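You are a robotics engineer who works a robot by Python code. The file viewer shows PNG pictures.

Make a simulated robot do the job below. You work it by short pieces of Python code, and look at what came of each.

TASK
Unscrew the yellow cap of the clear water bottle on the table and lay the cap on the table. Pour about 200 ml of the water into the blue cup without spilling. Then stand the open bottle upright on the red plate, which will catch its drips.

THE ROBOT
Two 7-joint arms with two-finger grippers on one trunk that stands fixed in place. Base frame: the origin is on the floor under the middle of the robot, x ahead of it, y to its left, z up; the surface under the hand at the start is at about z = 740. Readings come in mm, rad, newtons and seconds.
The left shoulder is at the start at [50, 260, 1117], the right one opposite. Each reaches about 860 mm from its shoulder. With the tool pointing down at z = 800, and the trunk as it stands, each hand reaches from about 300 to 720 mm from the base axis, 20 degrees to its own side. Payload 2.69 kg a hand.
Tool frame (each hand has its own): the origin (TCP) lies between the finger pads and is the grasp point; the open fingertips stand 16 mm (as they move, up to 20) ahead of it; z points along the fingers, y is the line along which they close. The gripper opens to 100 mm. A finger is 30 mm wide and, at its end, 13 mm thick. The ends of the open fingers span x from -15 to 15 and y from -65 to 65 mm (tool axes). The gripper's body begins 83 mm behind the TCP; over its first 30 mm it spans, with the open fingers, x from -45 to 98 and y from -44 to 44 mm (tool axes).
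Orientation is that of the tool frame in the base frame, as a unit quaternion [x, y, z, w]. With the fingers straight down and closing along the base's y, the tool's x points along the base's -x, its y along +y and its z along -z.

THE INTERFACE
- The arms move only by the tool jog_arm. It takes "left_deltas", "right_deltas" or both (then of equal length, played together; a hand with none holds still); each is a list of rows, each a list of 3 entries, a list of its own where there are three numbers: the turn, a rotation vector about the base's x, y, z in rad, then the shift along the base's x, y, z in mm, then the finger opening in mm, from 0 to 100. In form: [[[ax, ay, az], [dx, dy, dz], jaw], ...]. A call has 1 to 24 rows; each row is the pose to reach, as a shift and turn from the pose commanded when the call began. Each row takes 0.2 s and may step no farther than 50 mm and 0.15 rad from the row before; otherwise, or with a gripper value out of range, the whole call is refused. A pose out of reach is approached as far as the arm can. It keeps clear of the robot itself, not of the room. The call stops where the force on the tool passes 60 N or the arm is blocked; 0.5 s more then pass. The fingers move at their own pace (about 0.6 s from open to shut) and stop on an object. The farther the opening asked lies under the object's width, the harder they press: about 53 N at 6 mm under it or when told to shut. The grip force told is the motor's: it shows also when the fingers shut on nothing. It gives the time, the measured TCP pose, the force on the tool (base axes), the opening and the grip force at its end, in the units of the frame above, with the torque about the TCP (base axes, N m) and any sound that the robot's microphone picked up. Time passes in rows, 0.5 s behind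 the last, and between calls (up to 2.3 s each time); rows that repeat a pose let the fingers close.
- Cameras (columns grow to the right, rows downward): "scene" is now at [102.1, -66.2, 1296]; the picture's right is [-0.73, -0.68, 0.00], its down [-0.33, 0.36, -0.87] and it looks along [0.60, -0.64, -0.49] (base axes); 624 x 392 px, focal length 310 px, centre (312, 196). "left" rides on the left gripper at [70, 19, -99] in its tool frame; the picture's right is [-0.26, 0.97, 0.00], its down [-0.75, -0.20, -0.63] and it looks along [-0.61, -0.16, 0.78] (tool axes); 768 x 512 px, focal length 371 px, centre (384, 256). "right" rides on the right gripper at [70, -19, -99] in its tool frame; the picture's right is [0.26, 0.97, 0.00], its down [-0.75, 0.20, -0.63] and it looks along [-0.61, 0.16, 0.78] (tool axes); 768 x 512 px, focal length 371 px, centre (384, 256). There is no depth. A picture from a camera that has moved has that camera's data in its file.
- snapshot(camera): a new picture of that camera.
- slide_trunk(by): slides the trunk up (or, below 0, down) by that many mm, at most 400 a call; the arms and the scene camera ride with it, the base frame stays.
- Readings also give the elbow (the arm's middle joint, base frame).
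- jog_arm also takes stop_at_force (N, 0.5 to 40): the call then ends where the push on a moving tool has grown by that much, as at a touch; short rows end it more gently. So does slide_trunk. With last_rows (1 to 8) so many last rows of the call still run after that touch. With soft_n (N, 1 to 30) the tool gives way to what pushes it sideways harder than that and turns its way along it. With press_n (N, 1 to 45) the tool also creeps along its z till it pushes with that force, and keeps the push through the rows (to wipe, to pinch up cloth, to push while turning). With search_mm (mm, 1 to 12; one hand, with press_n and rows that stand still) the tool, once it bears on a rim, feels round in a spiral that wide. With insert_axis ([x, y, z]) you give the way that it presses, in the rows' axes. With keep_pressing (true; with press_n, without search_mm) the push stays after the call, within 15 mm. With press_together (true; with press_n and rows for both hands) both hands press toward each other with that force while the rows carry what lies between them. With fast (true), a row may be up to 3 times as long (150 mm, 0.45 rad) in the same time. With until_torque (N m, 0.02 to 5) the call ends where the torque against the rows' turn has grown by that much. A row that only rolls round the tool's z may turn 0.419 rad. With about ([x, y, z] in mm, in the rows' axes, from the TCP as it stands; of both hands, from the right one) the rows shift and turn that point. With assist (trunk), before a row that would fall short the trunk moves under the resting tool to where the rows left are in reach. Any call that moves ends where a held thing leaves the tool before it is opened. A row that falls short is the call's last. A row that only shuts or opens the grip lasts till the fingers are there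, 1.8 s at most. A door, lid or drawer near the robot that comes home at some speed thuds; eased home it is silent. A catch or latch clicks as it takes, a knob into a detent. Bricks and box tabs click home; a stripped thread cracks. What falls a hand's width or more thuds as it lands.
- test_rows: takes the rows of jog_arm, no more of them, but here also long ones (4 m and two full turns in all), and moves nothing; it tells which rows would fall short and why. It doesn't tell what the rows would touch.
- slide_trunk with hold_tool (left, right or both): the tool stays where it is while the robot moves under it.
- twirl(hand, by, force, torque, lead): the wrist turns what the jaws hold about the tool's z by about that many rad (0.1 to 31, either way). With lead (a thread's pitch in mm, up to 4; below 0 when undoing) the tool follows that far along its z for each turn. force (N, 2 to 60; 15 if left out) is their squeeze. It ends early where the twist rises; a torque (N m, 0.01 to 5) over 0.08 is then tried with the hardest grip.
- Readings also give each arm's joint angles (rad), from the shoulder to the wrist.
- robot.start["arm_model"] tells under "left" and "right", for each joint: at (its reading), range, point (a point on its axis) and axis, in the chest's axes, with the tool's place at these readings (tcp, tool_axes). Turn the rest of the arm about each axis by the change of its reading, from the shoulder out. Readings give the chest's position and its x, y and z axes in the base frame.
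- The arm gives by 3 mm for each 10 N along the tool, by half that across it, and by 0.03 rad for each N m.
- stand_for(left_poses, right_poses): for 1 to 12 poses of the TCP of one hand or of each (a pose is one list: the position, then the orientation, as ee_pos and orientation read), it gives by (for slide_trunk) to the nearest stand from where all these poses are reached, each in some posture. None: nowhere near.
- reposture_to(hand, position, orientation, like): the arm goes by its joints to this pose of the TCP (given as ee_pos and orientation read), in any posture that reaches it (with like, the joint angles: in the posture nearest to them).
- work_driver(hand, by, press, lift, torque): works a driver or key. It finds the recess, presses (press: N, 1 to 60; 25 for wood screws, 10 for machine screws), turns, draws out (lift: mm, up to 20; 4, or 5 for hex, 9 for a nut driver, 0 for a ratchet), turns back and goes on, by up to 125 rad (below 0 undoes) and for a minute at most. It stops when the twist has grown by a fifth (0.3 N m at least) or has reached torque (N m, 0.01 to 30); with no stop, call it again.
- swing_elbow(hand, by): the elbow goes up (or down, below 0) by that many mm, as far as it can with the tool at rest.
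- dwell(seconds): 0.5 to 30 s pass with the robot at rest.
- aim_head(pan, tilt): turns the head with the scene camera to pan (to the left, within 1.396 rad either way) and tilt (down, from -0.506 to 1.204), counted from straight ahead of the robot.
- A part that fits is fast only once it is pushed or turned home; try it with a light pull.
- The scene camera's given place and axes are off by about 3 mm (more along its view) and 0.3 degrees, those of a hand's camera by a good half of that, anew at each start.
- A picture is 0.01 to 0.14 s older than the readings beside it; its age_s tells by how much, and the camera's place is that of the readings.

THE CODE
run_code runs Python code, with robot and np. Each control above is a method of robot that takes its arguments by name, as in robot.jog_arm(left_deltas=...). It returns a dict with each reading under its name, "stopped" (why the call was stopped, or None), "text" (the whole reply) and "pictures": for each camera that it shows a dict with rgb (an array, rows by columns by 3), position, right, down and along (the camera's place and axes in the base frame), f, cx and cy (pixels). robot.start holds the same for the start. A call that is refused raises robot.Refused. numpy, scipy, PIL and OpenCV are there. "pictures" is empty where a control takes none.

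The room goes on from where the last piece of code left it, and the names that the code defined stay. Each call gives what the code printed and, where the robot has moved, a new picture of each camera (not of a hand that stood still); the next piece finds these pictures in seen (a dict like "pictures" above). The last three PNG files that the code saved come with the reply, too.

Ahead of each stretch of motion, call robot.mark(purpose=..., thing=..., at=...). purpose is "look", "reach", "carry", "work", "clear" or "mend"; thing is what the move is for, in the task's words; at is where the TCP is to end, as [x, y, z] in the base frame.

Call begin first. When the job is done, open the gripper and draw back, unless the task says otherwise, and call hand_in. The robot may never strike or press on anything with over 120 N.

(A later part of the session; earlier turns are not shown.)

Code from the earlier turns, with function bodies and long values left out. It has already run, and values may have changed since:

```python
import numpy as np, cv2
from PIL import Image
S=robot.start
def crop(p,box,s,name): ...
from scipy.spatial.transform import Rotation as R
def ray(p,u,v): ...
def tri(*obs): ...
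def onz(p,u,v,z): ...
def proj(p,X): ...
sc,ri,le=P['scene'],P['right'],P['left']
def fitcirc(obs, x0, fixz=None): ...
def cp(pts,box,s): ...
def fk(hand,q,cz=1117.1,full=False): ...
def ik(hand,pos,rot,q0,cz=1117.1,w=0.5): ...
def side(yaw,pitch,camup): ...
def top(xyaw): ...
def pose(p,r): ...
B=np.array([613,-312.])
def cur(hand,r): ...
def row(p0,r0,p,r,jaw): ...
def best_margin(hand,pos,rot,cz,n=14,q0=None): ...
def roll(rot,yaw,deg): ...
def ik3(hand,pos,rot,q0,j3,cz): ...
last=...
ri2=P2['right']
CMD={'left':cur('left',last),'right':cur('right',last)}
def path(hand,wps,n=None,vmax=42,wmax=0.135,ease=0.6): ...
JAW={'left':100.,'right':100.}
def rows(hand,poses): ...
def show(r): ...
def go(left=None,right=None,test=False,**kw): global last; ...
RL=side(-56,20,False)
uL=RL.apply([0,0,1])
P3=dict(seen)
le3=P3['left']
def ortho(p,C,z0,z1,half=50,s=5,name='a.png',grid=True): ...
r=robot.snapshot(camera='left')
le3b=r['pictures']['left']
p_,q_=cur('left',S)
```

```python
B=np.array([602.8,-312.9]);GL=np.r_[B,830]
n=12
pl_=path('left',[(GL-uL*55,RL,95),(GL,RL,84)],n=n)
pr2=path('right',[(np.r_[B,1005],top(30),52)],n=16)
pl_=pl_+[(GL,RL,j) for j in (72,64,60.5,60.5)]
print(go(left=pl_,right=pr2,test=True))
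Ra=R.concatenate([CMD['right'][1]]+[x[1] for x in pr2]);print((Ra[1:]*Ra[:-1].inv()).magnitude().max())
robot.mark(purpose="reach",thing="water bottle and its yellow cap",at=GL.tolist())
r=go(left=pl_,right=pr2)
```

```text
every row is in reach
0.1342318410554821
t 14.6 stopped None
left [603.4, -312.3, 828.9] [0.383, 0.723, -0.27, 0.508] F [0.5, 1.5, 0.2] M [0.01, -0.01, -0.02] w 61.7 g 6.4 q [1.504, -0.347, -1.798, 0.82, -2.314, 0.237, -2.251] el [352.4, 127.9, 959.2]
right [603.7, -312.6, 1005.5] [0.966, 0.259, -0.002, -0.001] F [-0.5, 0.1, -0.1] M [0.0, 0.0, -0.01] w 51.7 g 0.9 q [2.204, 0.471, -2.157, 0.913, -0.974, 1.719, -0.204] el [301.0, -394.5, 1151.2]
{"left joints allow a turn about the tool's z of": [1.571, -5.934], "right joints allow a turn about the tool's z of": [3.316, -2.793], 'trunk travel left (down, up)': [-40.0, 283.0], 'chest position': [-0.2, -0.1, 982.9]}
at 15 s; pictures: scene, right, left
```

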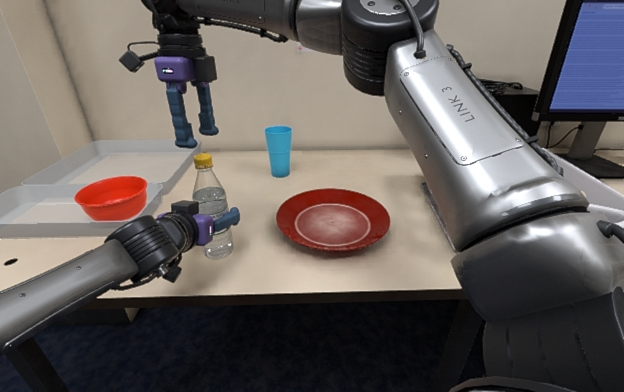

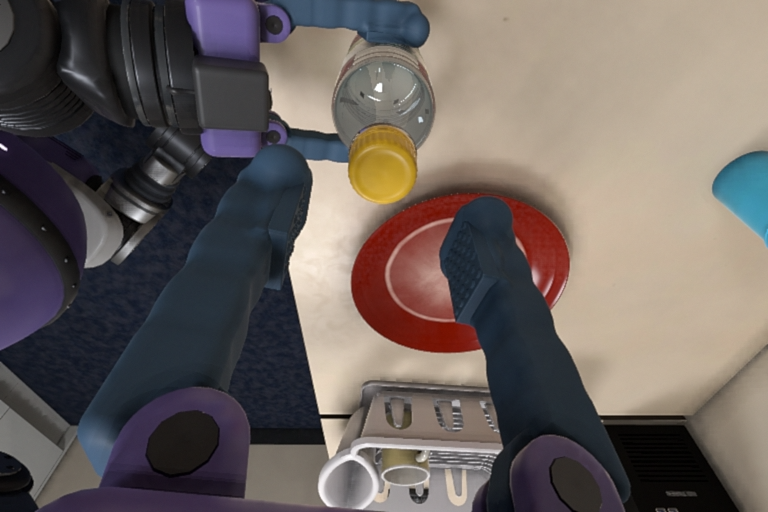

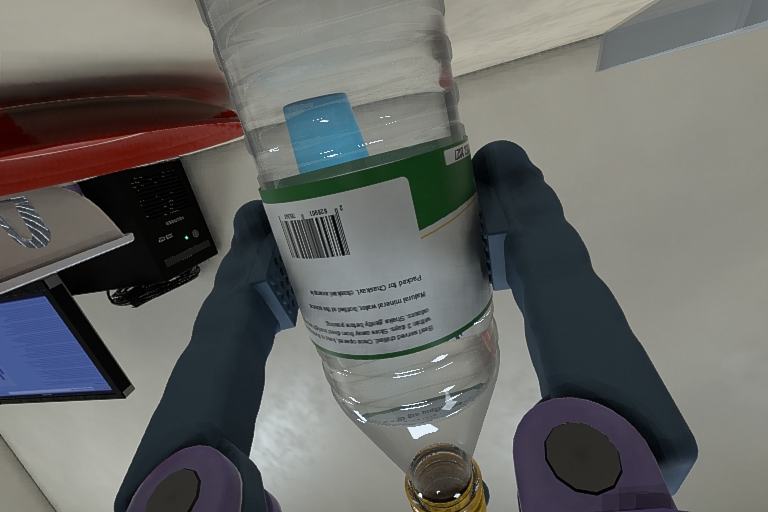

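```python
P4=dict(seen);ri4,le4=P4['right'],P4['left']
crop(ri4,(335,110,435,215),9,'a.png')
crop(ri4,(240,135,530,335),4,'b.png')
ortho(le4,B,760,975,50,5,'c.png')
```

```text
cam [ 552.  -204.3  798.9] D 119.89411995590103 n [-0.906 -0.424]
at 15 s; pictures: a.png, b.png, c.png
```

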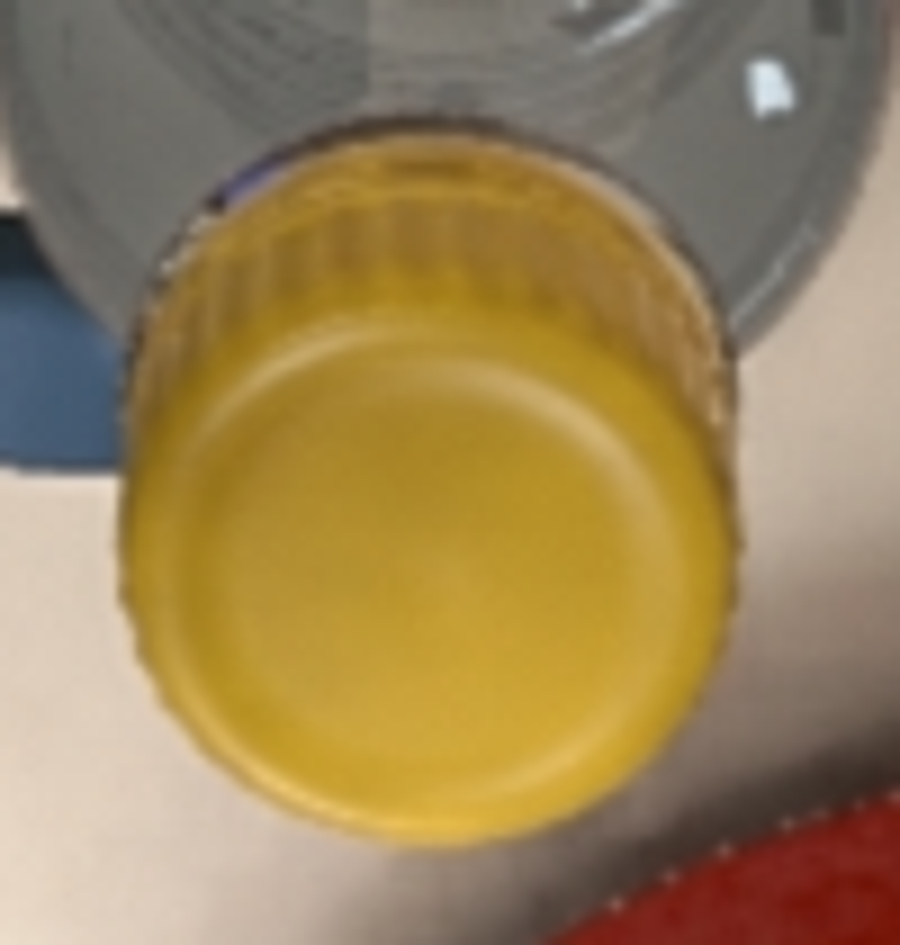

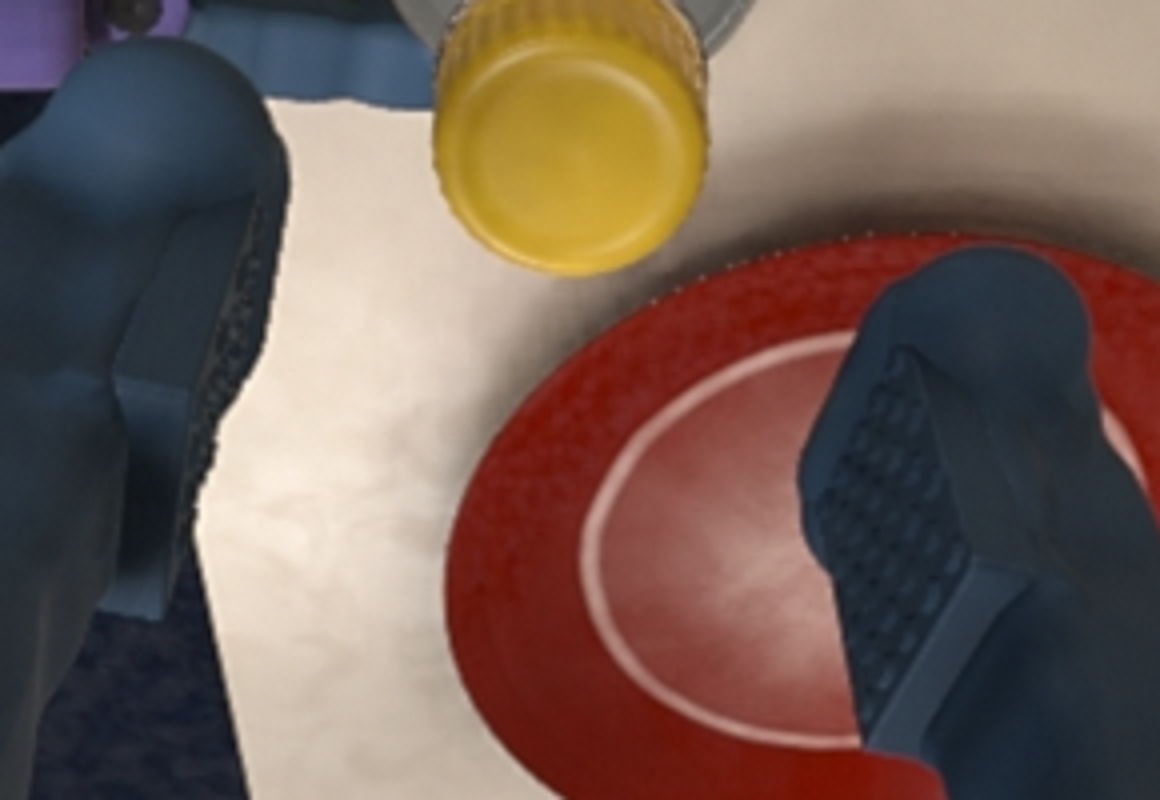

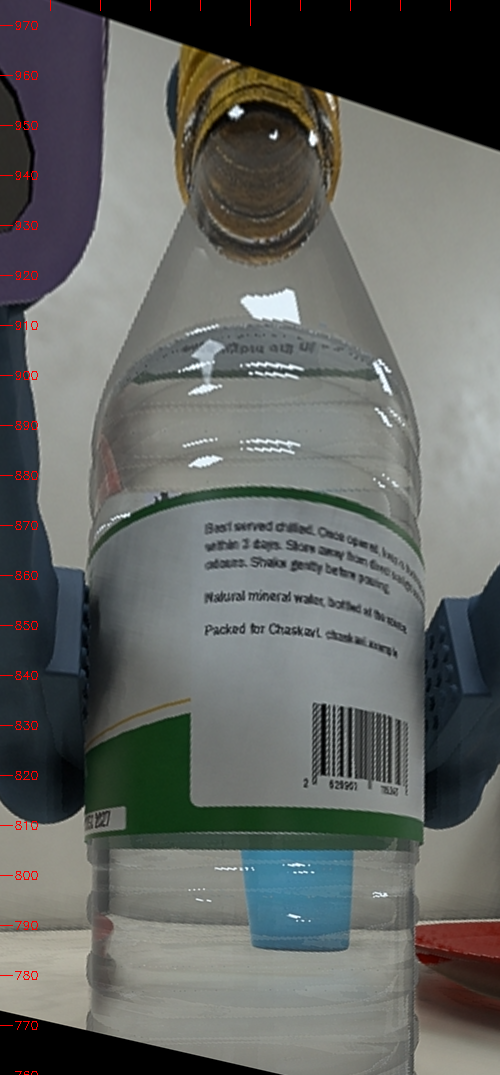

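```python
c4=cp([(118,560),(140,665),(210,765),(310,828),(430,850),(560,825),(670,745),(728,635),(742,540),(690,395),(570,305),(430,280),(290,310),(170,410)],(335,110),9)
for z in (954,957,958.5,960): print(z,fitcirc([(ri4,c4)],[603,-313,z,15.7],z))
p_,q_=cur('right',last)
def in_tool_plane(p,u,v,yv):
    o,d=ray(p,u,v);o=q_.inv().apply(o-p_);d=q_.inv().apply(d);return (o+d*(yv-o[1])/d[1]).round(1)
for uv in cp([(905,345),(972,560),(868,745),(820,520),(890,290),(800,470)],(240,135),4): print(uv,in_tool_plane(ri4,*uv,25.9))
print('cam in tool',q_.inv().apply(ri4['position']-p_))
o,d=ray(ri4,*cp([(432,572)],(335,110),9)[0])
for z in (955,957,959,961): print(z,(o+d*(z-o[2])/d[2]).round(1),'lateral in left view',((o+d*(z-o[2])/d[2])[:2]-B)@np.array([-.906,-.424]))
```

```text
954 (array([  600.6,  -313.8, -4902.5,    15.2]), np.float64(0.29))
957 (array([ 601.6, -312.8,  957. ,   14.9]), np.float64(0.29))
958.5 (array([ 602.2, -312.2,  956.2,   14.8]), np.float64(0.29))
960 (array([ 602.7, -311.7, -216.2,   14.6]), np.float64(0.29))
[466.25 221.25] [ 8.9 25.9  7.4]
[483. 275.] [  9.   25.9 -20. ]
[457.   321.25] [-10.6  25.9 -20.6]
[445. 265.] [-11.3  25.9   7.3]
[462.5 207.5] [ 9.1 25.9 15.8]
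[440.  252.5] [-13.3  25.9  17.2]
cam in tool [ 69.446 -19.109 -97.977]
955 [ 601.3 -313.2  955. ] lateral in left view 1.5009132494233886
957 [ 602.  -312.5  957. ] lateral in left view 0.552048606814833
959 [ 602.7 -311.8  959. ] lateral in left view -0.39681603579372265
961 [ 603.4 -311.1  961. ] lateral in left view -1.3456806784022783
at 15 s; pictures: none, as the robot has not moved
```

```python
C=np.array([602.0,-313.0])
pr2=path('right',[(np.r_[C,959],top(30),42)],n=5,ease=1)
pl_=[(GL,RL,57.0)]*5
robot.mark(purpose="reach",thing="yellow cap",at=[602,-313,959])
r=go(left=pl_,right=pr2)
crop(robot.snapshot(camera='right')['pictures']['right'],(260,130,520,340),4,'a.png')
```

```text
t 15.9 stopped None
left [603.5, -312.1, 828.9] [0.383, 0.723, -0.272, 0.507] F [0.8, 0.4, 0.5] M [0.01, 0.05, 0.03] w 59.5 g 19.8 q [1.504, -0.347, -1.796, 0.82, -2.314, 0.237, -2.251] el [352.6, 129.8, 958.3]
right [602.0, -313.2, 959.8] [0.966, 0.26, -0.002, -0.001] F [0.2, 0.2, -0.7] M [0.02, -0.01, 0.02] w 42.7 g 0.1 q [2.182, 0.52, -2.201, 1.037, -0.977, 1.611, -0.166] el [298.3, -410.0, 1141.0]
{"left joints allow a turn about the tool's z of": [1.571, -5.934], "right joints allow a turn about the tool's z of": [3.142, -2.793], 'trunk travel left (down, up)': [-40.0, 283.0], 'chest position': [-0.2, -0.2, 982.9]}
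at 16 s; pictures: scene, right, a.png
```

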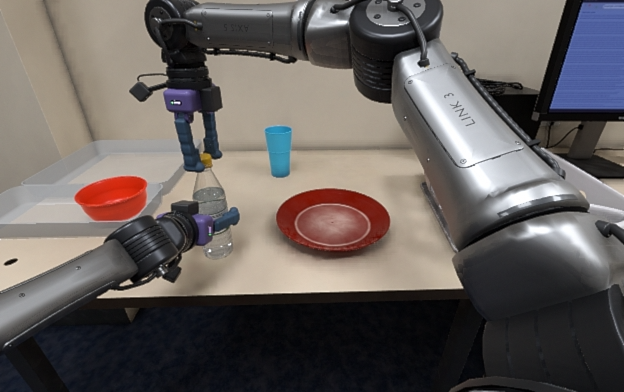

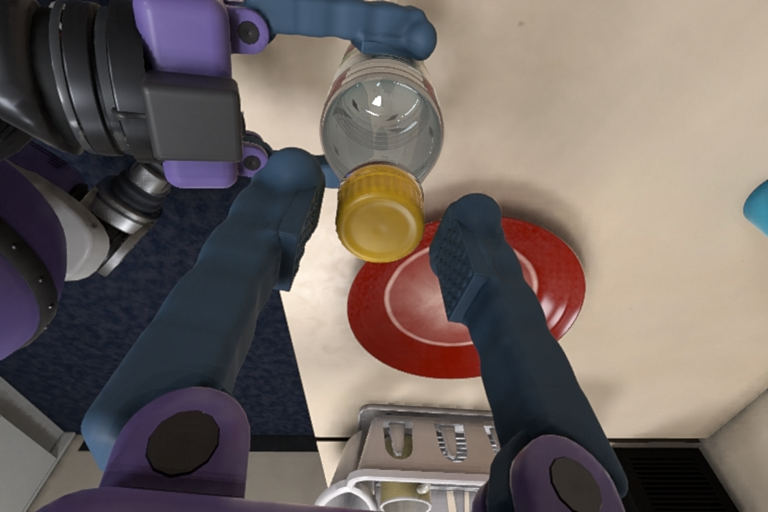

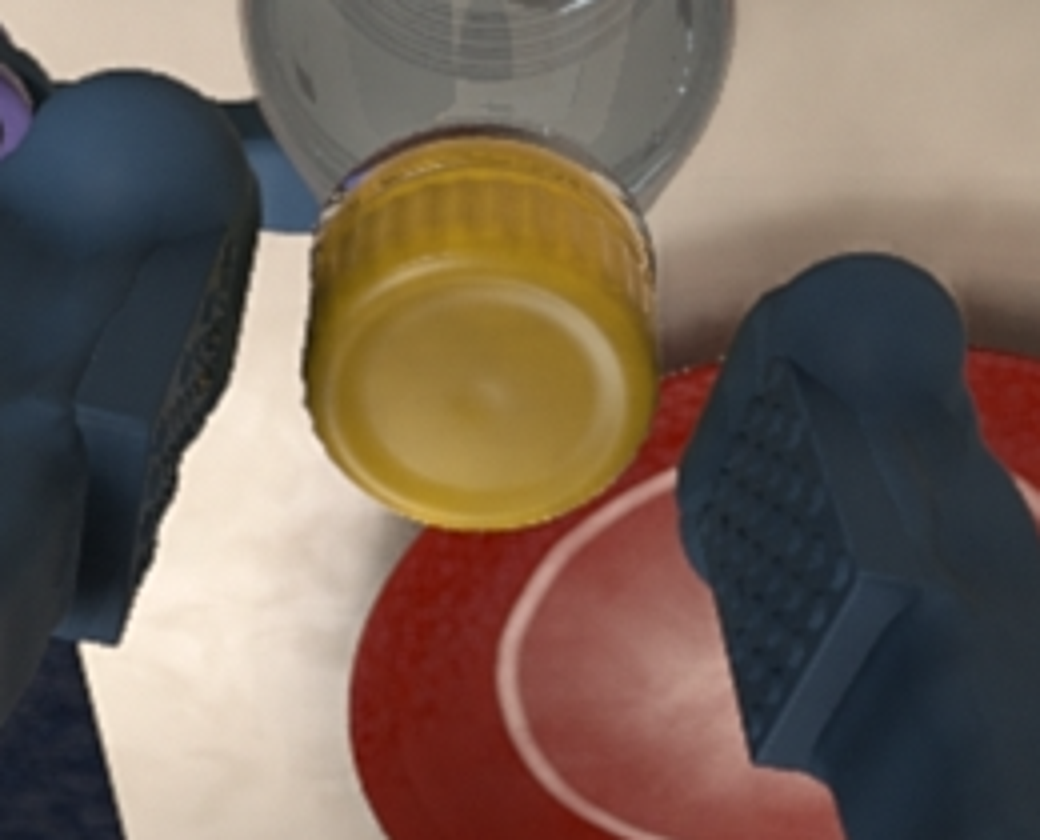

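```python
ri5=seen['right']
c5=cp([(304,385),(330,455),(400,513),(480,531),(560,519),(630,465),(657,385),(625,305),(550,258),(470,247),(390,265),(325,320)],(260,130),4)
print(fitcirc([(ri4,c4),(ri5,c5)],[602,-313,955,15.3]))
for z in (952,954,956): print(z,fitcirc([(ri5,c5)],[603,-313,z,15.7],z))
print(tri((ri4,*cp([(440,578)],(335,110),9)[0]),(ri5,*cp([(485,400)],(260,130),4)[0])))
```

```text
(array([ 598.4, -315.9,  948.2,   15.7]), np.float64(0.4))
952 (array([ 600.4, -314.1, 2121.4,   15.1]), np.float64(0.41))
954 (array([ 601.4, -313.1,  954. ,   14.8]), np.float64(0.41))
956 (array([ 602.4, -312.1,  956. ,   14.6]), np.float64(0.41))
(array([ 599.4, -315.5,  949.7]), [np.float64(0.0), np.float64(0.0)])
at 16 s; pictures: none, as the robot has not moved
```

```python
ims=[robot.snapshot(camera='scene')['pictures']['scene'] for i in range(4)]
sc5=dict(ims[0]);sc5['rgb']=np.mean([i['rgb'] for i in ims],0).astype(np.uint8)
le5=robot.snapshot(camera='left')['pictures']['left']
p_,q_=cur('right',last)
def overlay(p,box,s,pts,name):
    im=Image.fromarray(p['rgb']).crop(box);im=np.array(im.resize((im.width*s,im.height*s),Image.BICUBIC))
    for X,col in pts:
        for u in np.atleast_2d(proj(p,X)): cv2.circle(im,(int((u[0]-box[0])*s),int((u[1]-box[1])*s)),2,col,-1)
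    Image.fromarray(im).save(name)
th=np.linspace(0,2*np.pi,40)
def circ(c,r): return np.stack([c[0]+r*np.cos(th),c[1]+r*np.sin(th),c[2]+0*th],1)
tips=np.array([p_+q_.apply([x,y,z]) for y in(-21.3,21.3) for x,z in ((-10,-20),(10,-20),(-10,7.4),(10,7.4),(0,18))])
overlay(sc5,(170,125,240,195),14,[(tips,(255,0,0)),(circ([602,-313,956],15.5),(0,255,0))],'a.png')
overlay(le5,(370,420,530,512),6,[(tips,(255,0,0)),(circ([602,-313,936],16.5),(0,255,0))],'b.png')
overlay(ri5,(260,130,520,340),4,[(tips,(255,0,0)),(circ([602,-313,954.5],15.5),(0,255,0))],'c.png')
```

```text
at 16 s; pictures: a.png, b.png, c.png
```

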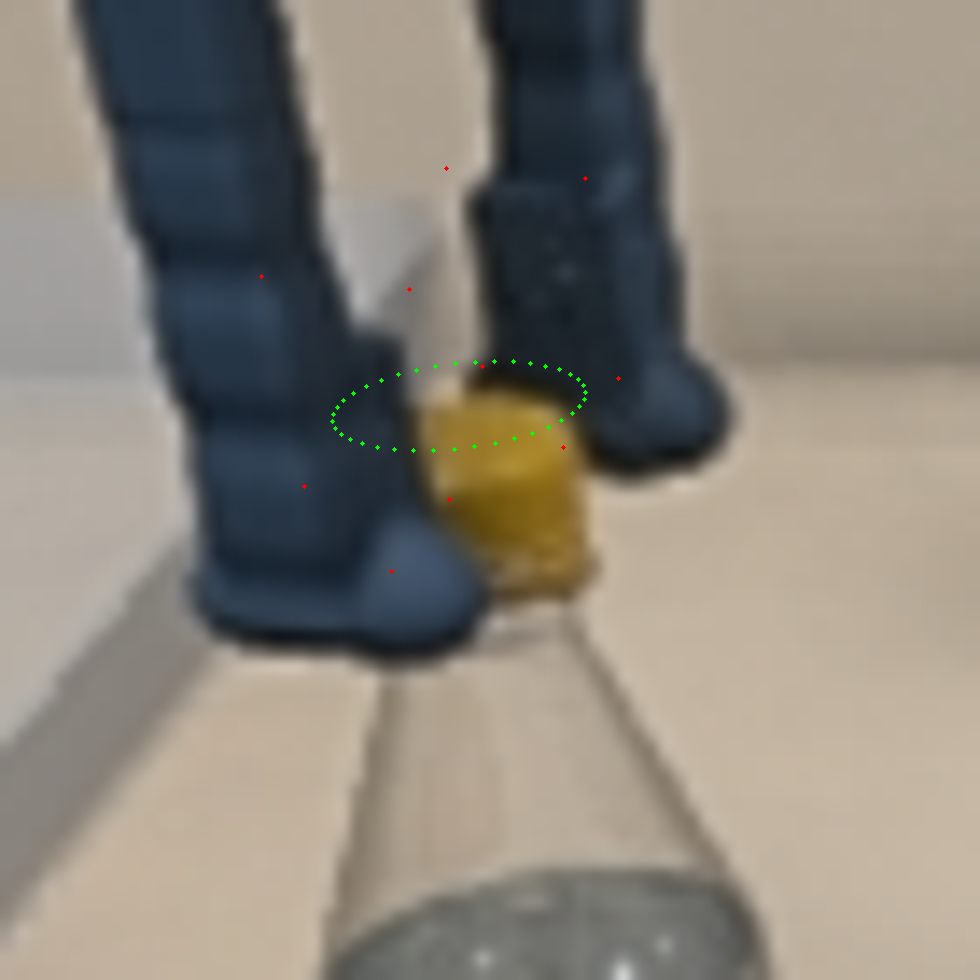

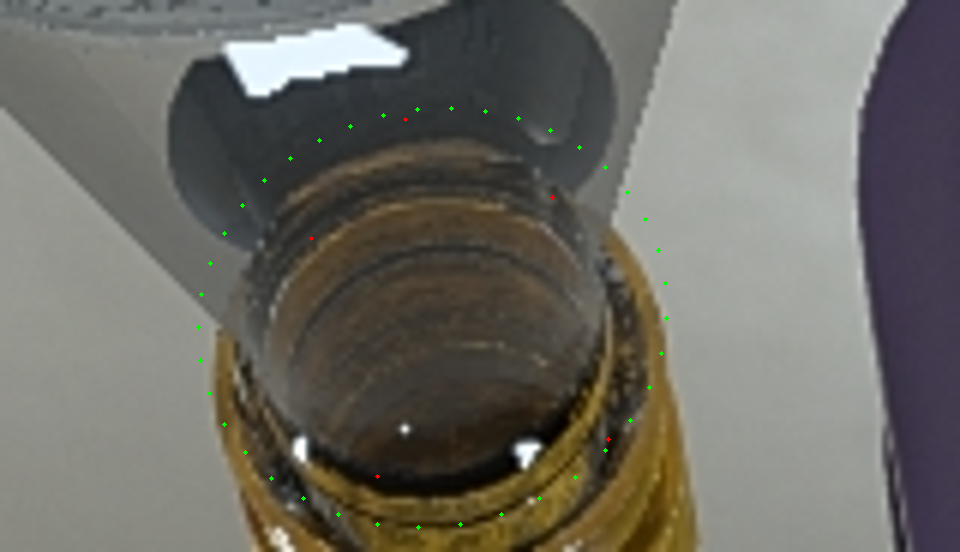

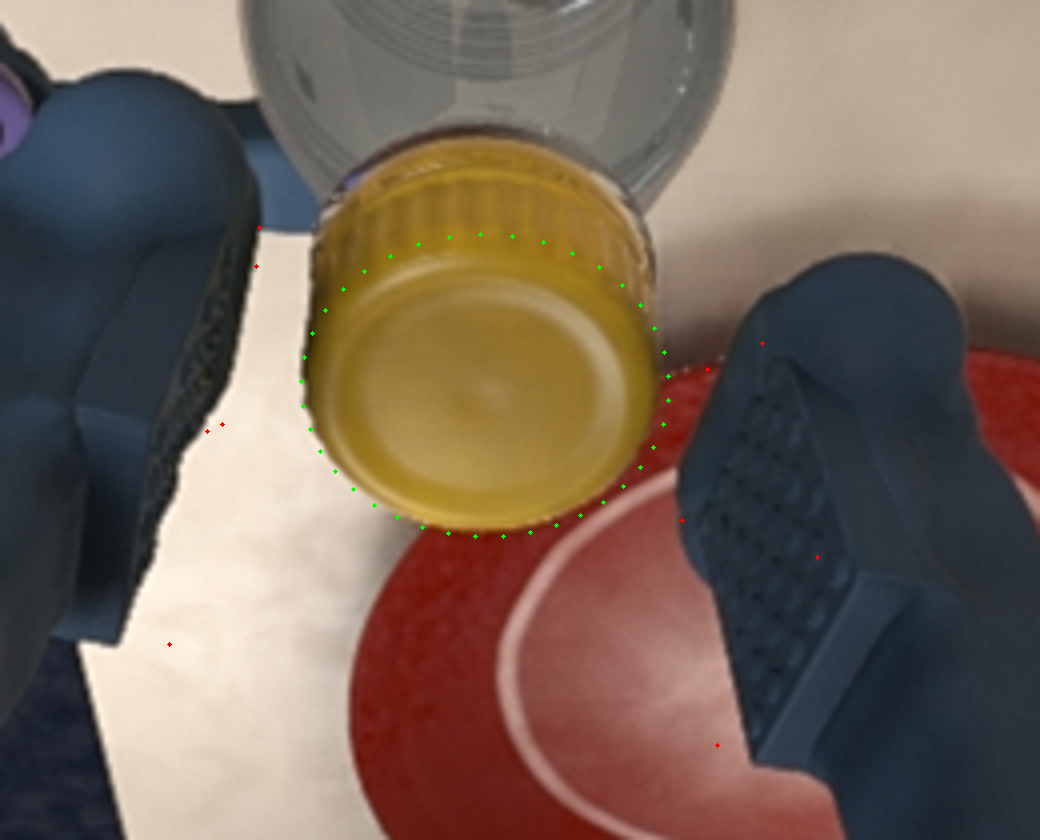

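```python
robot.mark(purpose="work",thing="yellow cap",at=[602,-313,962])
r=go(left=[(GL,RL,53.5)],right=[(np.r_[C,959],top(30),26.5)])
r=robot.twirl(hand='right',by=-9,force=30,torque=1.8,lead=-3);last=r;print(r['text'])
```

```text
t 16.9 stopped None
left [603.3, -312.4, 828.9] [0.383, 0.723, -0.272, 0.506] F [1.0, 0.0, 0.5] M [-0.05, 0.02, -0.02] w 58.2 g 33.5 q [1.503, -0.347, -1.794, 0.82, -2.316, 0.239, -2.25] el [353.7, 130.4, 955.5]
right [602.0, -312.9, 959.7] [0.966, 0.26, -0.002, -0.001] F [-1.1, 0.6, 0.3] M [-0.02, 0.0, 0.04] w 31.7 g 33.6 q [2.182, 0.52, -2.201, 1.037, -0.977, 1.611, -0.168] el [298.3, -410.0, 1141.0]
{"left joints allow a turn about the tool's z of": [1.571, -5.934], "right joints allow a turn about the tool's z of": [3.142, -2.793], 'trunk travel left (down, up)': [-40.0, 283.0], 'chest position': [-0.2, -0.2, 982.9]}
time_s: 37.3
left_ee_pos: [603.3, -312.8, 828.8]
left_orientation: [0.382, 0.723, -0.272, 0.507]
left_ft_force: [0.1, 0.2, 0.9]
left_moment: [-0.04, 0.09, -0.03]
left_gripper_width: 58.2
left_grip_force: 34.0
left_joint angles: [1.504, -0.349, -1.796, 0.817, -2.313, 0.237, -2.25]
left_elbow: [352.4, 131.1, 958.1]
right_ee_pos: [601.9, -312.8, 966.2]
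right_orientation: [0.085, 0.996, 0.0, 0.0]
right_ft_force: [-0.4, -0.6, -0.6]
right_moment: [-0.03, 0.01, -0.01]
right_gripper_width: 31.7
right_grip_force: 51.6
right_joint angles: [1.965, 0.592, -1.703, 1.025, -1.335, 1.815, -2.529]
right_elbow: [314.9, -426.3, 1089.6]
trunk travel left (down, up): [-40.0, 282.0]
chest position: [-0.2, -0.2, 982.9]
chest axes: [[1.0, 0.0, -0.0001], [0.0, 1.0, 0.0], [0.0001, 0.0, 1.0]]
head pan, tilt: [-0.817, 0.51]
fingers rolled: -5.585
strokes: 3
stopped: it has come off its thread and is still held
at 37 s; pictures: scene, right
```

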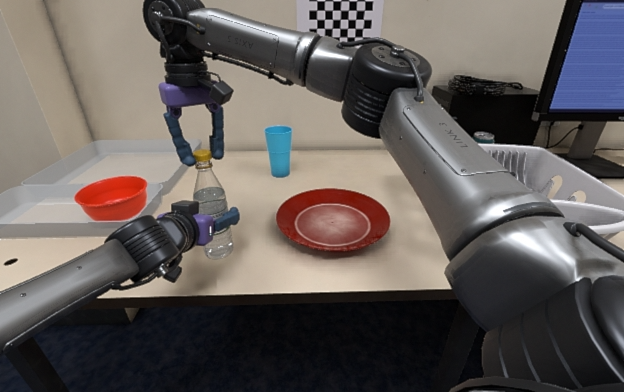

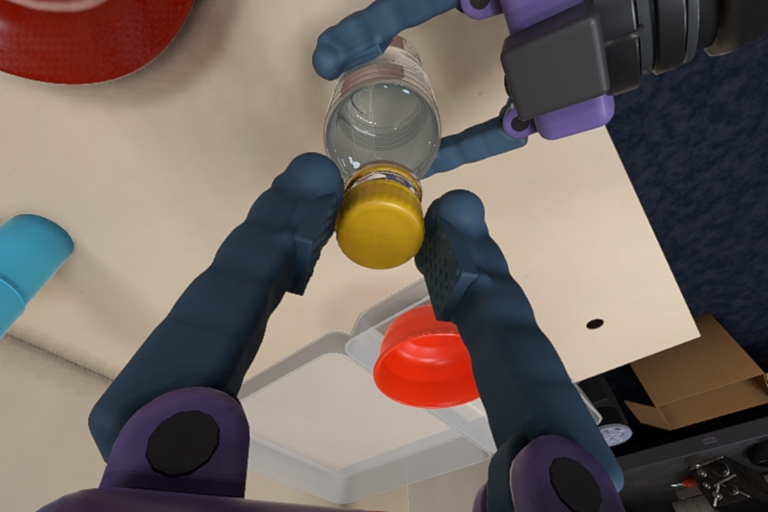

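```python
CMD['right']=cur('right',last);JAW['right']=24.
cz=982.9;qn=np.array(last['right_joint angles'])
def handpts(T,Ro,jaw):
    w=jaw/2
    L=[[x,s*y,z] for s in(-1,1) for x in(-15,15) for y,z in((w,20),(w+15,18),(w+18,-30),(max(w+15,50),-65))]
    L+=[[x,y,z] for x in(-45,30,98) for y in(-44,44) for z in(-83,-120)]
    return T+Ro.apply(L)
def bclear(Pn,Bc):
    r=np.linalg.norm(Pn[:,:2]-Bc,axis=1);rb=np.interp(Pn[:,2],[740,875,928,955],[32,32,14,16])
    return np.min(np.where(Pn[:,2]>955,np.hypot(np.maximum(r-16,0),Pn[:,2]-955),r-rb))
for spot,xy in (([490,-375],170),([480,-370],130)):
  qa,e=ik3('right',np.r_[spot,830],top(xy),qn,-1.8,cz);print('start',qa,e,fk('right',qa,cz,True)[2][3].round())
  for ya,back,zz in ((-5,125,850),(5,125,850),(-15,130,850)):
    Rr=side(ya,6,True);u=side(ya,0,True).apply([0,0,1])
    qb,e=ik3('right',np.r_[B,zz]-u*back,Rr,np.array([1.3,.9,-1.7,2.2,-.3,-1.2,-1.3]),-1.8,cz);print(' end',ya,qb,round(e,1))
    for s in np.linspace(0,1,11):
        T,Ro,pts=fk('right',qa+(qb-qa)*s,cz,True);H=handpts(T,Ro,50)
        print('    ',T.round(),Ro.apply([0,0,1]).round(2),'el',pts[3].round(),'clear',round(bclear(H,B)),'low',round(H[:,2].min()))
```

```text
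start [ 1.864  1.081 -1.8    1.706 -1.432  1.583 -2.357] 2.8789509361067907e-06 [ 216. -542. 1028.]
 end -5 [ 1.325  1.287 -1.8    2.469 -0.366 -1.309 -1.363] 0.0
     [ 490. -375.  830.] [-0.  0. -1.] el [ 216. -542. 1028.] clear 47 low 810
     [ 498. -311.  811.] [ 0.1   0.26 -0.96] el [ 213. -546. 1018.] clear 39 low 782
     [ 500. -251.  809.] [ 0.19  0.49 -0.85] el [ 209. -549. 1008.] clear 53 low 772
     [ 500. -202.  821.] [ 0.28  0.68 -0.68] el [ 204. -552.  999.] clear 69 low 778
     [ 501. -170.  842.] [ 0.38  0.79 -0.48] el [ 199. -555.  990.] clear 79 low 796
     [ 506. -155.  864.] [ 0.51  0.81 -0.28] el [ 193. -558.  982.] clear 83 low 819
     [ 511. -160.  882.] [ 0.65  0.75 -0.11] el [ 186. -561.  974.] clear 85 low 829
     [ 516. -181.  891.] [ 0.8   0.61 -0.01] el [ 179. -564.  967.] clear 90 low 829
     [ 515. -214.  887.] [0.91 0.4  0.02] el [ 172. -566.  961.] clear 58 low 827
     [ 504. -256.  872.] [ 0.99  0.17 -0.02] el [ 165. -569.  956.] clear 45 low 822
     [ 478. -302.  850.] [ 0.99 -0.09 -0.1 ] el [ 157. -571.  951.] clear 75 low 814
 end 5 [ 1.334  1.491 -1.8    2.43  -0.465 -0.906 -1.293] 0.0
     [ 490. -375.  830.] [-0.  0. -1.] el [ 216. -542. 1028.] clear 47 low 810
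     [ 492. -326.  809.] [ 0.08  0.23 -0.97] el [ 207. -549. 1017.] clear 40 low 782
     [ 491. -281.  802.] [ 0.16  0.44 -0.88] el [ 197. -555. 1006.] clear 44 low 767
     [ 490. -242.  807.] [ 0.25  0.61 -0.75] el [ 186. -561.  997.] clear 52 low 765
     [ 490. -216.  820.] [ 0.35  0.73 -0.59] el [ 174. -566.  988.] clear 60 low 774
     [ 493. -202.  836.] [ 0.47  0.78 -0.42] el [ 161. -571.  981.] clear 66 low 791
     [ 497. -204.  852.] [ 0.6   0.76 -0.26] el [ 148. -576.  976.] clear 75 low 809
     [ 501. -219.  864.] [ 0.73  0.66 -0.15] el [ 135. -579.  972.] clear 65 low 814
     [ 501. -246.  867.] [ 0.86  0.51 -0.08] el [ 121. -583.  969.] clear 43 low 815
     [ 495. -282.  862.] [ 0.95  0.31 -0.07] el [ 107. -585.  968.] clear 47 low 816
     [ 478. -324.  850.] [ 0.99  0.09 -0.1 ] el [  93. -587.  968.] clear 75 low 814
 end -15 [ 1.334  1.046 -1.8    2.45  -0.286 -1.696 -1.378] 0.0
     [ 490. -375.  830.] [-0.  0. -1.] el [ 216. -542. 1028.] clear 47 low 810
     [ 504. -296.  814.] [ 0.12  0.28 -0.95] el [ 220. -541. 1020.] clear 40 low 784
     [ 510. -223.  818.] [ 0.22  0.54 -0.81] el [ 222. -541. 1011.] clear 47 low 780
     [ 512. -165.  838.] [ 0.31  0.73 -0.61] el [ 224. -540. 1002.] clear 69 low 794
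     [ 515. -127.  866.] [ 0.42  0.83 -0.37] el [ 226. -540.  993.] clear 95 low 820
     [ 521. -113.  893.] [ 0.55  0.82 -0.15] el [ 227. -539.  983.] clear 104 low 845
     [ 529. -121.  911.] [0.7  0.71 0.02] el [ 228. -538.  974.] clear 104 low 846
     [ 534. -147.  914.] [0.85 0.52 0.1 ] el [ 228. -538.  964.] clear 101 low 841
     [ 530. -186.  902.] [0.96 0.28 0.09] el [ 228. -537.  955.] clear 77 low 835
     [ 513. -232.  878.] [1.   0.01 0.01] el [ 227. -537.  945.] clear 50 low 827
     [ 477. -279.  850.] [ 0.96 -0.26 -0.1 ] el [ 226. -536.  936.] clear 79 low 814
start [ 1.87   1.098 -1.8    1.752 -1.432  1.584 -1.63 ] 4.195713109651988e-06 [ 211. -545. 1028.]
 end -5 [ 1.325  1.287 -1.8    2.469 -0.366 -1.309 -1.363] 0.0
     [ 480. -370.  830.] [-0.  0. -1.] el [ 211. -545. 1028.] clear 58 low 810
     [ 487. -306.  812.] [ 0.1   0.26 -0.96] el [ 208. -548. 1018.] clear 40 low 783
     [ 489. -246.  810.] [ 0.18  0.5  -0.85] el [ 205. -551. 1008.] clear 41 low 773
     [ 489. -198.  823.] [ 0.27  0.69 -0.68] el [ 200. -554.  999.] clear 57 low 780
     [ 492. -165.  844.] [ 0.37  0.8  -0.47] el [ 195. -557.  990.] clear 72 low 800
     [ 497. -152.  867.] [ 0.5   0.82 -0.27] el [ 190. -559.  982.] clear 82 low 826
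     [ 505. -157.  885.] [ 0.64  0.76 -0.11] el [ 184. -562.  975.] clear 88 low 833
     [ 511. -178.  893.] [ 0.79  0.61 -0.01] el [ 178. -565.  968.] clear 93 low 835
     [ 512. -213.  888.] [0.91 0.41 0.02] el [ 171. -567.  962.] clear 60 low 832
     [ 502. -256.  873.] [ 0.99  0.17 -0.02] el [ 164. -569.  956.] clear 47 low 826
     [ 478. -302.  850.] [ 0.99 -0.09 -0.1 ] el [ 157. -571.  951.] clear 75 low 814
 end 5 [ 1.334  1.491 -1.8    2.43  -0.465 -0.906 -1.293] 0.0
     [ 480. -370.  830.] [-0.  0. -1.] el [ 211. -545. 1028.] clear 58 low 810
     [ 482. -321.  810.] [ 0.08  0.23 -0.97] el [ 203. -551. 1016.] clear 48 low 782
     [ 481. -275.  803.] [ 0.15  0.45 -0.88] el [ 193. -557. 1006.] clear 44 low 768
     [ 480. -237.  808.] [ 0.24  0.62 -0.75] el [ 182. -563.  997.] clear 50 low 768
     [ 481. -211.  822.] [ 0.34  0.74 -0.58] el [ 171. -568.  989.] clear 61 low 780
     [ 485. -198.  839.] [ 0.46  0.79 -0.41] el [ 159. -572.  982.] clear 72 low 798
     [ 491. -200.  855.] [ 0.59  0.76 -0.26] el [ 146. -576.  976.] clear 81 low 817
     [ 496. -216.  866.] [ 0.73  0.67 -0.14] el [ 133. -580.  972.] clear 69 low 819
     [ 498. -244.  869.] [ 0.85  0.51 -0.08] el [ 120. -583.  969.] clear 47 low 821
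     [ 493. -281.  863.] [ 0.95  0.31 -0.07] el [ 107. -585.  968.] clear 48 low 819
     [ 478. -324.  850.] [ 0.99  0.09 -0.1 ] el [  93. -587.  968.] clear 75 low 814
 end -15 [ 1.334  1.046 -1.8    2.45  -0.286 -1.696 -1.378] 0.0
     [ 480. -370.  830.] [-0.  0. -1.] el [ 211. -545. 1028.] clear 58 low 810
     [ 493. -291.  815.] [ 0.11  0.29 -0.95] el [ 215. -544. 1020.] clear 33 low 784
     [ 499. -218.  819.] [ 0.21  0.55 -0.81] el [ 218. -543. 1011.] clear 46 low 780
     [ 501. -160.  839.] [ 0.29  0.74 -0.6 ] el [ 221. -542. 1002.] clear 73 low 796
     [ 505. -124.  868.] [ 0.4   0.84 -0.36] el [ 223. -541.  993.] clear 90 low 824
     [ 513. -110.  895.] [ 0.54  0.83 -0.14] el [ 225. -541.  984.] clear 102 low 845
     [ 522. -119.  913.] [0.69 0.72 0.02] el [ 226. -540.  974.] clear 107 low 849
     [ 529. -145.  916.] [0.84 0.53 0.1 ] el [ 227. -539.  965.] clear 105 low 847
     [ 528. -185.  903.] [0.95 0.28 0.09] el [ 227. -538.  955.] clear 79 low 841
     [ 511. -231.  878.] [1.   0.01 0.01] el [ 227. -537.  946.] clear 52 low 831
     [ 477. -279.  850.] [ 0.96 -0.26 -0.1 ] el [ 226. -536.  936.] clear 79 low 814
at 37 s; pictures: none, as the robot has not moved
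```

```python
p0,r0=CMD['right'];RT=top(160);spot=np.array([485.,-372])
jr=24.
pr2=path('right',[(p0+[0,0,30],r0,jr),(np.r_[0.55*spot+0.45*p0[:2],990],top(166),jr),(np.r_[spot+[8,4],900],RT,jr),(np.r_[spot,778],RT,jr)],n=20,ease=0.85)
save=CMD['left'];JAW['left']=90.
OBS=(np.array([650.,-20,1000]),side(-67,30,False))
back=path('left',[(GL-uL*75,RL,95),(GL-uL*140+[15,10,15],side(-58,22,False),100),(OBS[0],OBS[1],100)],n=14,ease=0.6)
pl_=[(GL,RL,53.5)]*3+[(GL,RL,j) for j in (70,85,90)]+back
for a,b in zip(pl_,pr2): print(a[0].round(),round(a[2]),b[0].round())
print(go(left=pl_,right=pr2,test=True))
```

```text
[ 603. -313.  830.] 54 [ 602. -313.  972.]
[ 603. -313.  830.] 54 [ 602. -313.  983.]
[ 603. -313.  830.] 54 [ 602. -313.  995.]
[ 603. -313.  830.] 70 [ 600. -314.  996.]
[ 603. -313.  830.] 85 [ 587. -320.  995.]
[ 603. -313.  830.] 90 [ 565. -332.  994.]
[ 594. -302.  834.] 91 [ 542. -343.  991.]
[ 582. -287.  840.] 92 [ 529. -350.  985.]
[ 570. -267.  849.] 94 [ 516. -356.  968.]
[ 559. -244.  862.] 96 [ 505. -362.  944.]
[ 548. -217.  878.] 98 [ 497. -366.  919.]
[ 544. -189.  896.] 100 [ 492. -368.  896.]
[ 547. -162.  913.] 100 [ 490. -369.  875.]
[ 554. -135.  929.] 100 [ 488. -370.  855.]
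[ 566. -108.  945.] 100 [ 487. -371.  836.]
[582. -84. 960.] 100 [ 486. -372.  818.]
[600. -63. 974.] 100 [ 485. -372.  804.]
[619. -44. 985.] 100 [ 485. -372.  791.]
[636. -30. 994.] 100 [ 485. -372.  783.]
[ 650.  -20. 1000.] 100 [ 485. -372.  778.]
every row is in reach
at 37 s; pictures: scene
```

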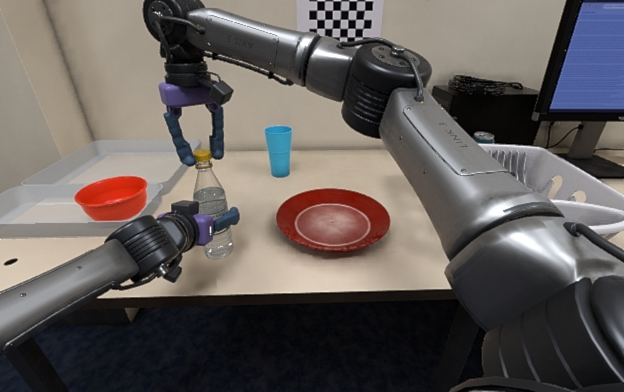

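```python
pr2=[(p,q,0.) for p,q,j in pr2]
robot.mark(purpose="carry",thing="yellow cap",at=[485,-372,760])
r=go(left=pl_,right=pr2)
if not r['stopped']:
    r=go(right=[(np.r_[spot,z],RT,0.) for z in np.arange(774,749,-3.)],stop_at_force=3)
```

```text
t 42.2 stopped None
left [651.4, -17.5, 999.8] [0.475, 0.723, -0.279, 0.417] F [0.7, -0.1, -0.8] M [0.02, 0.01, 0.02] w 98.1 g 0.1 q [2.302, 0.115, -2.581, 1.222, -2.508, -0.632, -1.421] el [306.1, 287.3, 1192.9]
right [486.0, -372.1, 780.0] [0.174, 0.985, 0.001, 0.001] F [0.2, 0.1, -0.1] M [0.01, 0.0, 0.01] w 31.7 g 52.3 q [1.778, 1.094, -1.836, 1.742, -1.492, 1.475, -2.161] el [214.1, -540.7, 1013.2]
{"left joints allow a turn about the tool's z of": [1.745, -4.363], "right joints allow a turn about the tool's z of": [5.061, -0.698], 'trunk travel left (down, up)': [-40.0, 282.0], 'chest position': [-0.2, -0.2, 982.8]}
t 44.3 stopped stopped in row 8 (right hand): the force on the tool changed by as much as was asked; the commanded pose now lies on the row's line, as far along as the tool got
left [651.2, -17.7, 999.7] [0.474, 0.723, -0.279, 0.419] F [0.1, -0.8, -0.4] M [0.0, 0.02, 0.0] w 98.1 g 0.0 q [2.302, 0.117, -2.58, 1.225, -2.506, -0.628, -1.422] el [306.1, 287.3, 1192.9]
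right [485.2, -371.1, 759.1] [0.174, 0.985, 0.001, 0.001] F [-0.5, -0.1, 0.6] M [-0.03, 0.0, 0.01] w 31.7 g 52.4 q [1.74, 1.091, -1.843, 1.737, -1.515, 1.436, -2.159] el [218.8, -543.4, 1006.5]
{"right joints allow a turn about the tool's z of": [5.061, -0.698], 'trunk travel left (down, up)': [-40.0, 282.0], 'chest position': [-0.3, -0.2, 982.8], 'stopped in row 8 (right hand)': "the force on the tool changed by as much as was asked; the commanded pose now lies on the row's line, as far along as the tool got"}
at 44 s; pictures: scene, right, left
```

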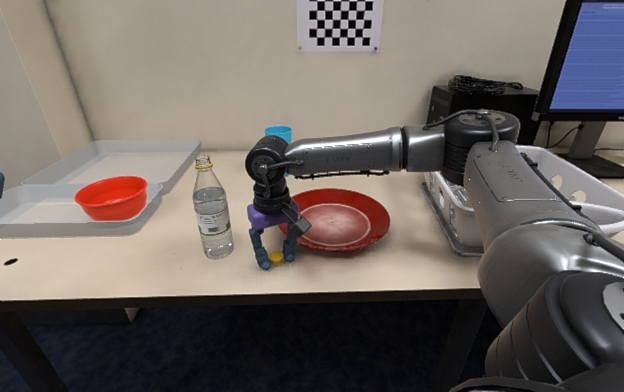

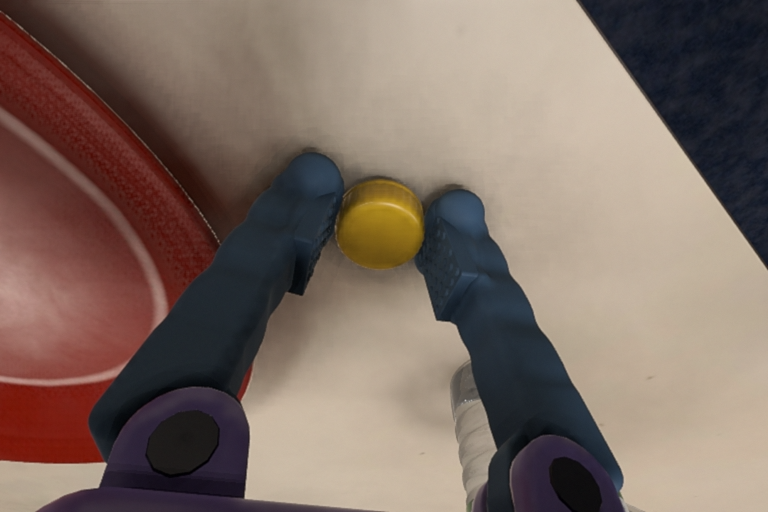

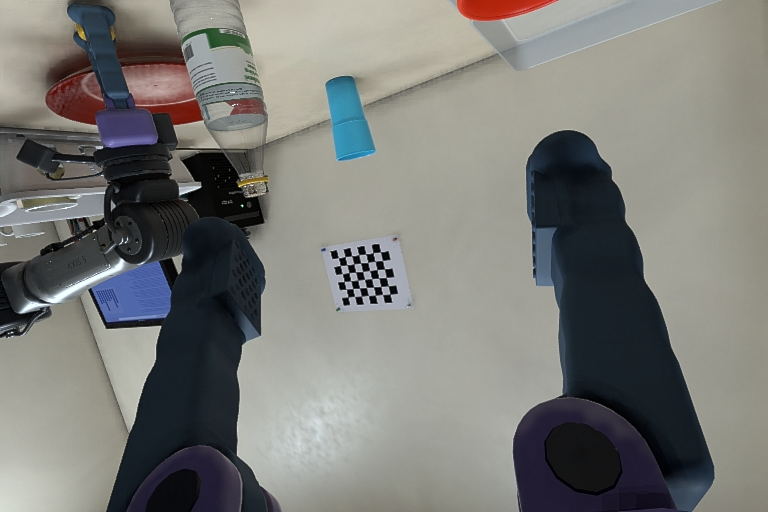

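```python
P6=dict(seen)
def rows(hand,poses):
    p0,r0=CMD[hand];out=[];prev=np.zeros(3)
    for p,q,j in poses:
        v=(q*r0.inv()).as_rotvec();a=np.linalg.norm(v)
        if a>1e-6:
            alt=v*(a-2*np.pi)/a
            if np.linalg.norm(alt-prev)<np.linalg.norm(v-prev): v=alt
        prev=v;out.append([list(map(float,v)),list(map(float,np.array(p)-p0)),float(j)])
    return out
qn=np.array(last['right_joint angles'])
def swing(ya,j3a,j3b,n=14,za=845,zb=855):
    qa,e=ik3('right',np.r_[spot-[8,0],za],RT,qn,j3a,cz)
    Rr=side(ya,6,True);u=side(ya,0,True).apply([0,0,1])
    qb,e=ik3('right',np.r_[B,zb]-u*120,Rr,np.array([1.3,.9,-1.7,2.2,-.3,-1.2,-1.3]),j3b,cz)
    return [(*fk('right',qa+(qb-qa)*s,cz),60) for s in np.linspace(0,1,n)]
tail=[([640,-560,860],side(-35,6,True),60),([688,-760,880],roll(side(-50,6,True),-50,-45),60),([688,-760,905],roll(side(-50,6,True),-50,-88),60),([688,-760,880],roll(side(-50,6,True),-50,-30),60),([600,-650,860],side(-50,6,True),60),([492,-558,820],side(-50,6,True),60)]
for ya in (5,-5):
  for j3a,j3b in ((-1.8,-1.8),(-1.8,-1.5),(-1.9,-2.1)):
    seq=swing(ya,j3a,j3b)+[(np.r_[B,815],side(ya,6,True),60)]+tail
    print(ya,j3a,j3b,go(right=seq,test=True))
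ortho(P6['left'],B,735,975,50,5,'a.png')
ortho(P6['left'],[798,-666],720,920,70,4,'b.png')
```

```text
5 -1.8 -1.8 every row is in reach
5 -1.8 -1.5 every row is in reach
5 -1.9 -2.1 every row is in reach
-5 -1.8 -1.8 every row is in reach
-5 -1.8 -1.5 every row is in reach
-5 -1.9 -2.1 every row is in reach
cam [618.5 101.8 988.1] D 414.997084327107 n [-0.999  0.038]
cam [618.5 101.8 988.1] D 788.5030691126066 n [-0.974 -0.228]
at 44 s; pictures: scene, a.png, b.png
```

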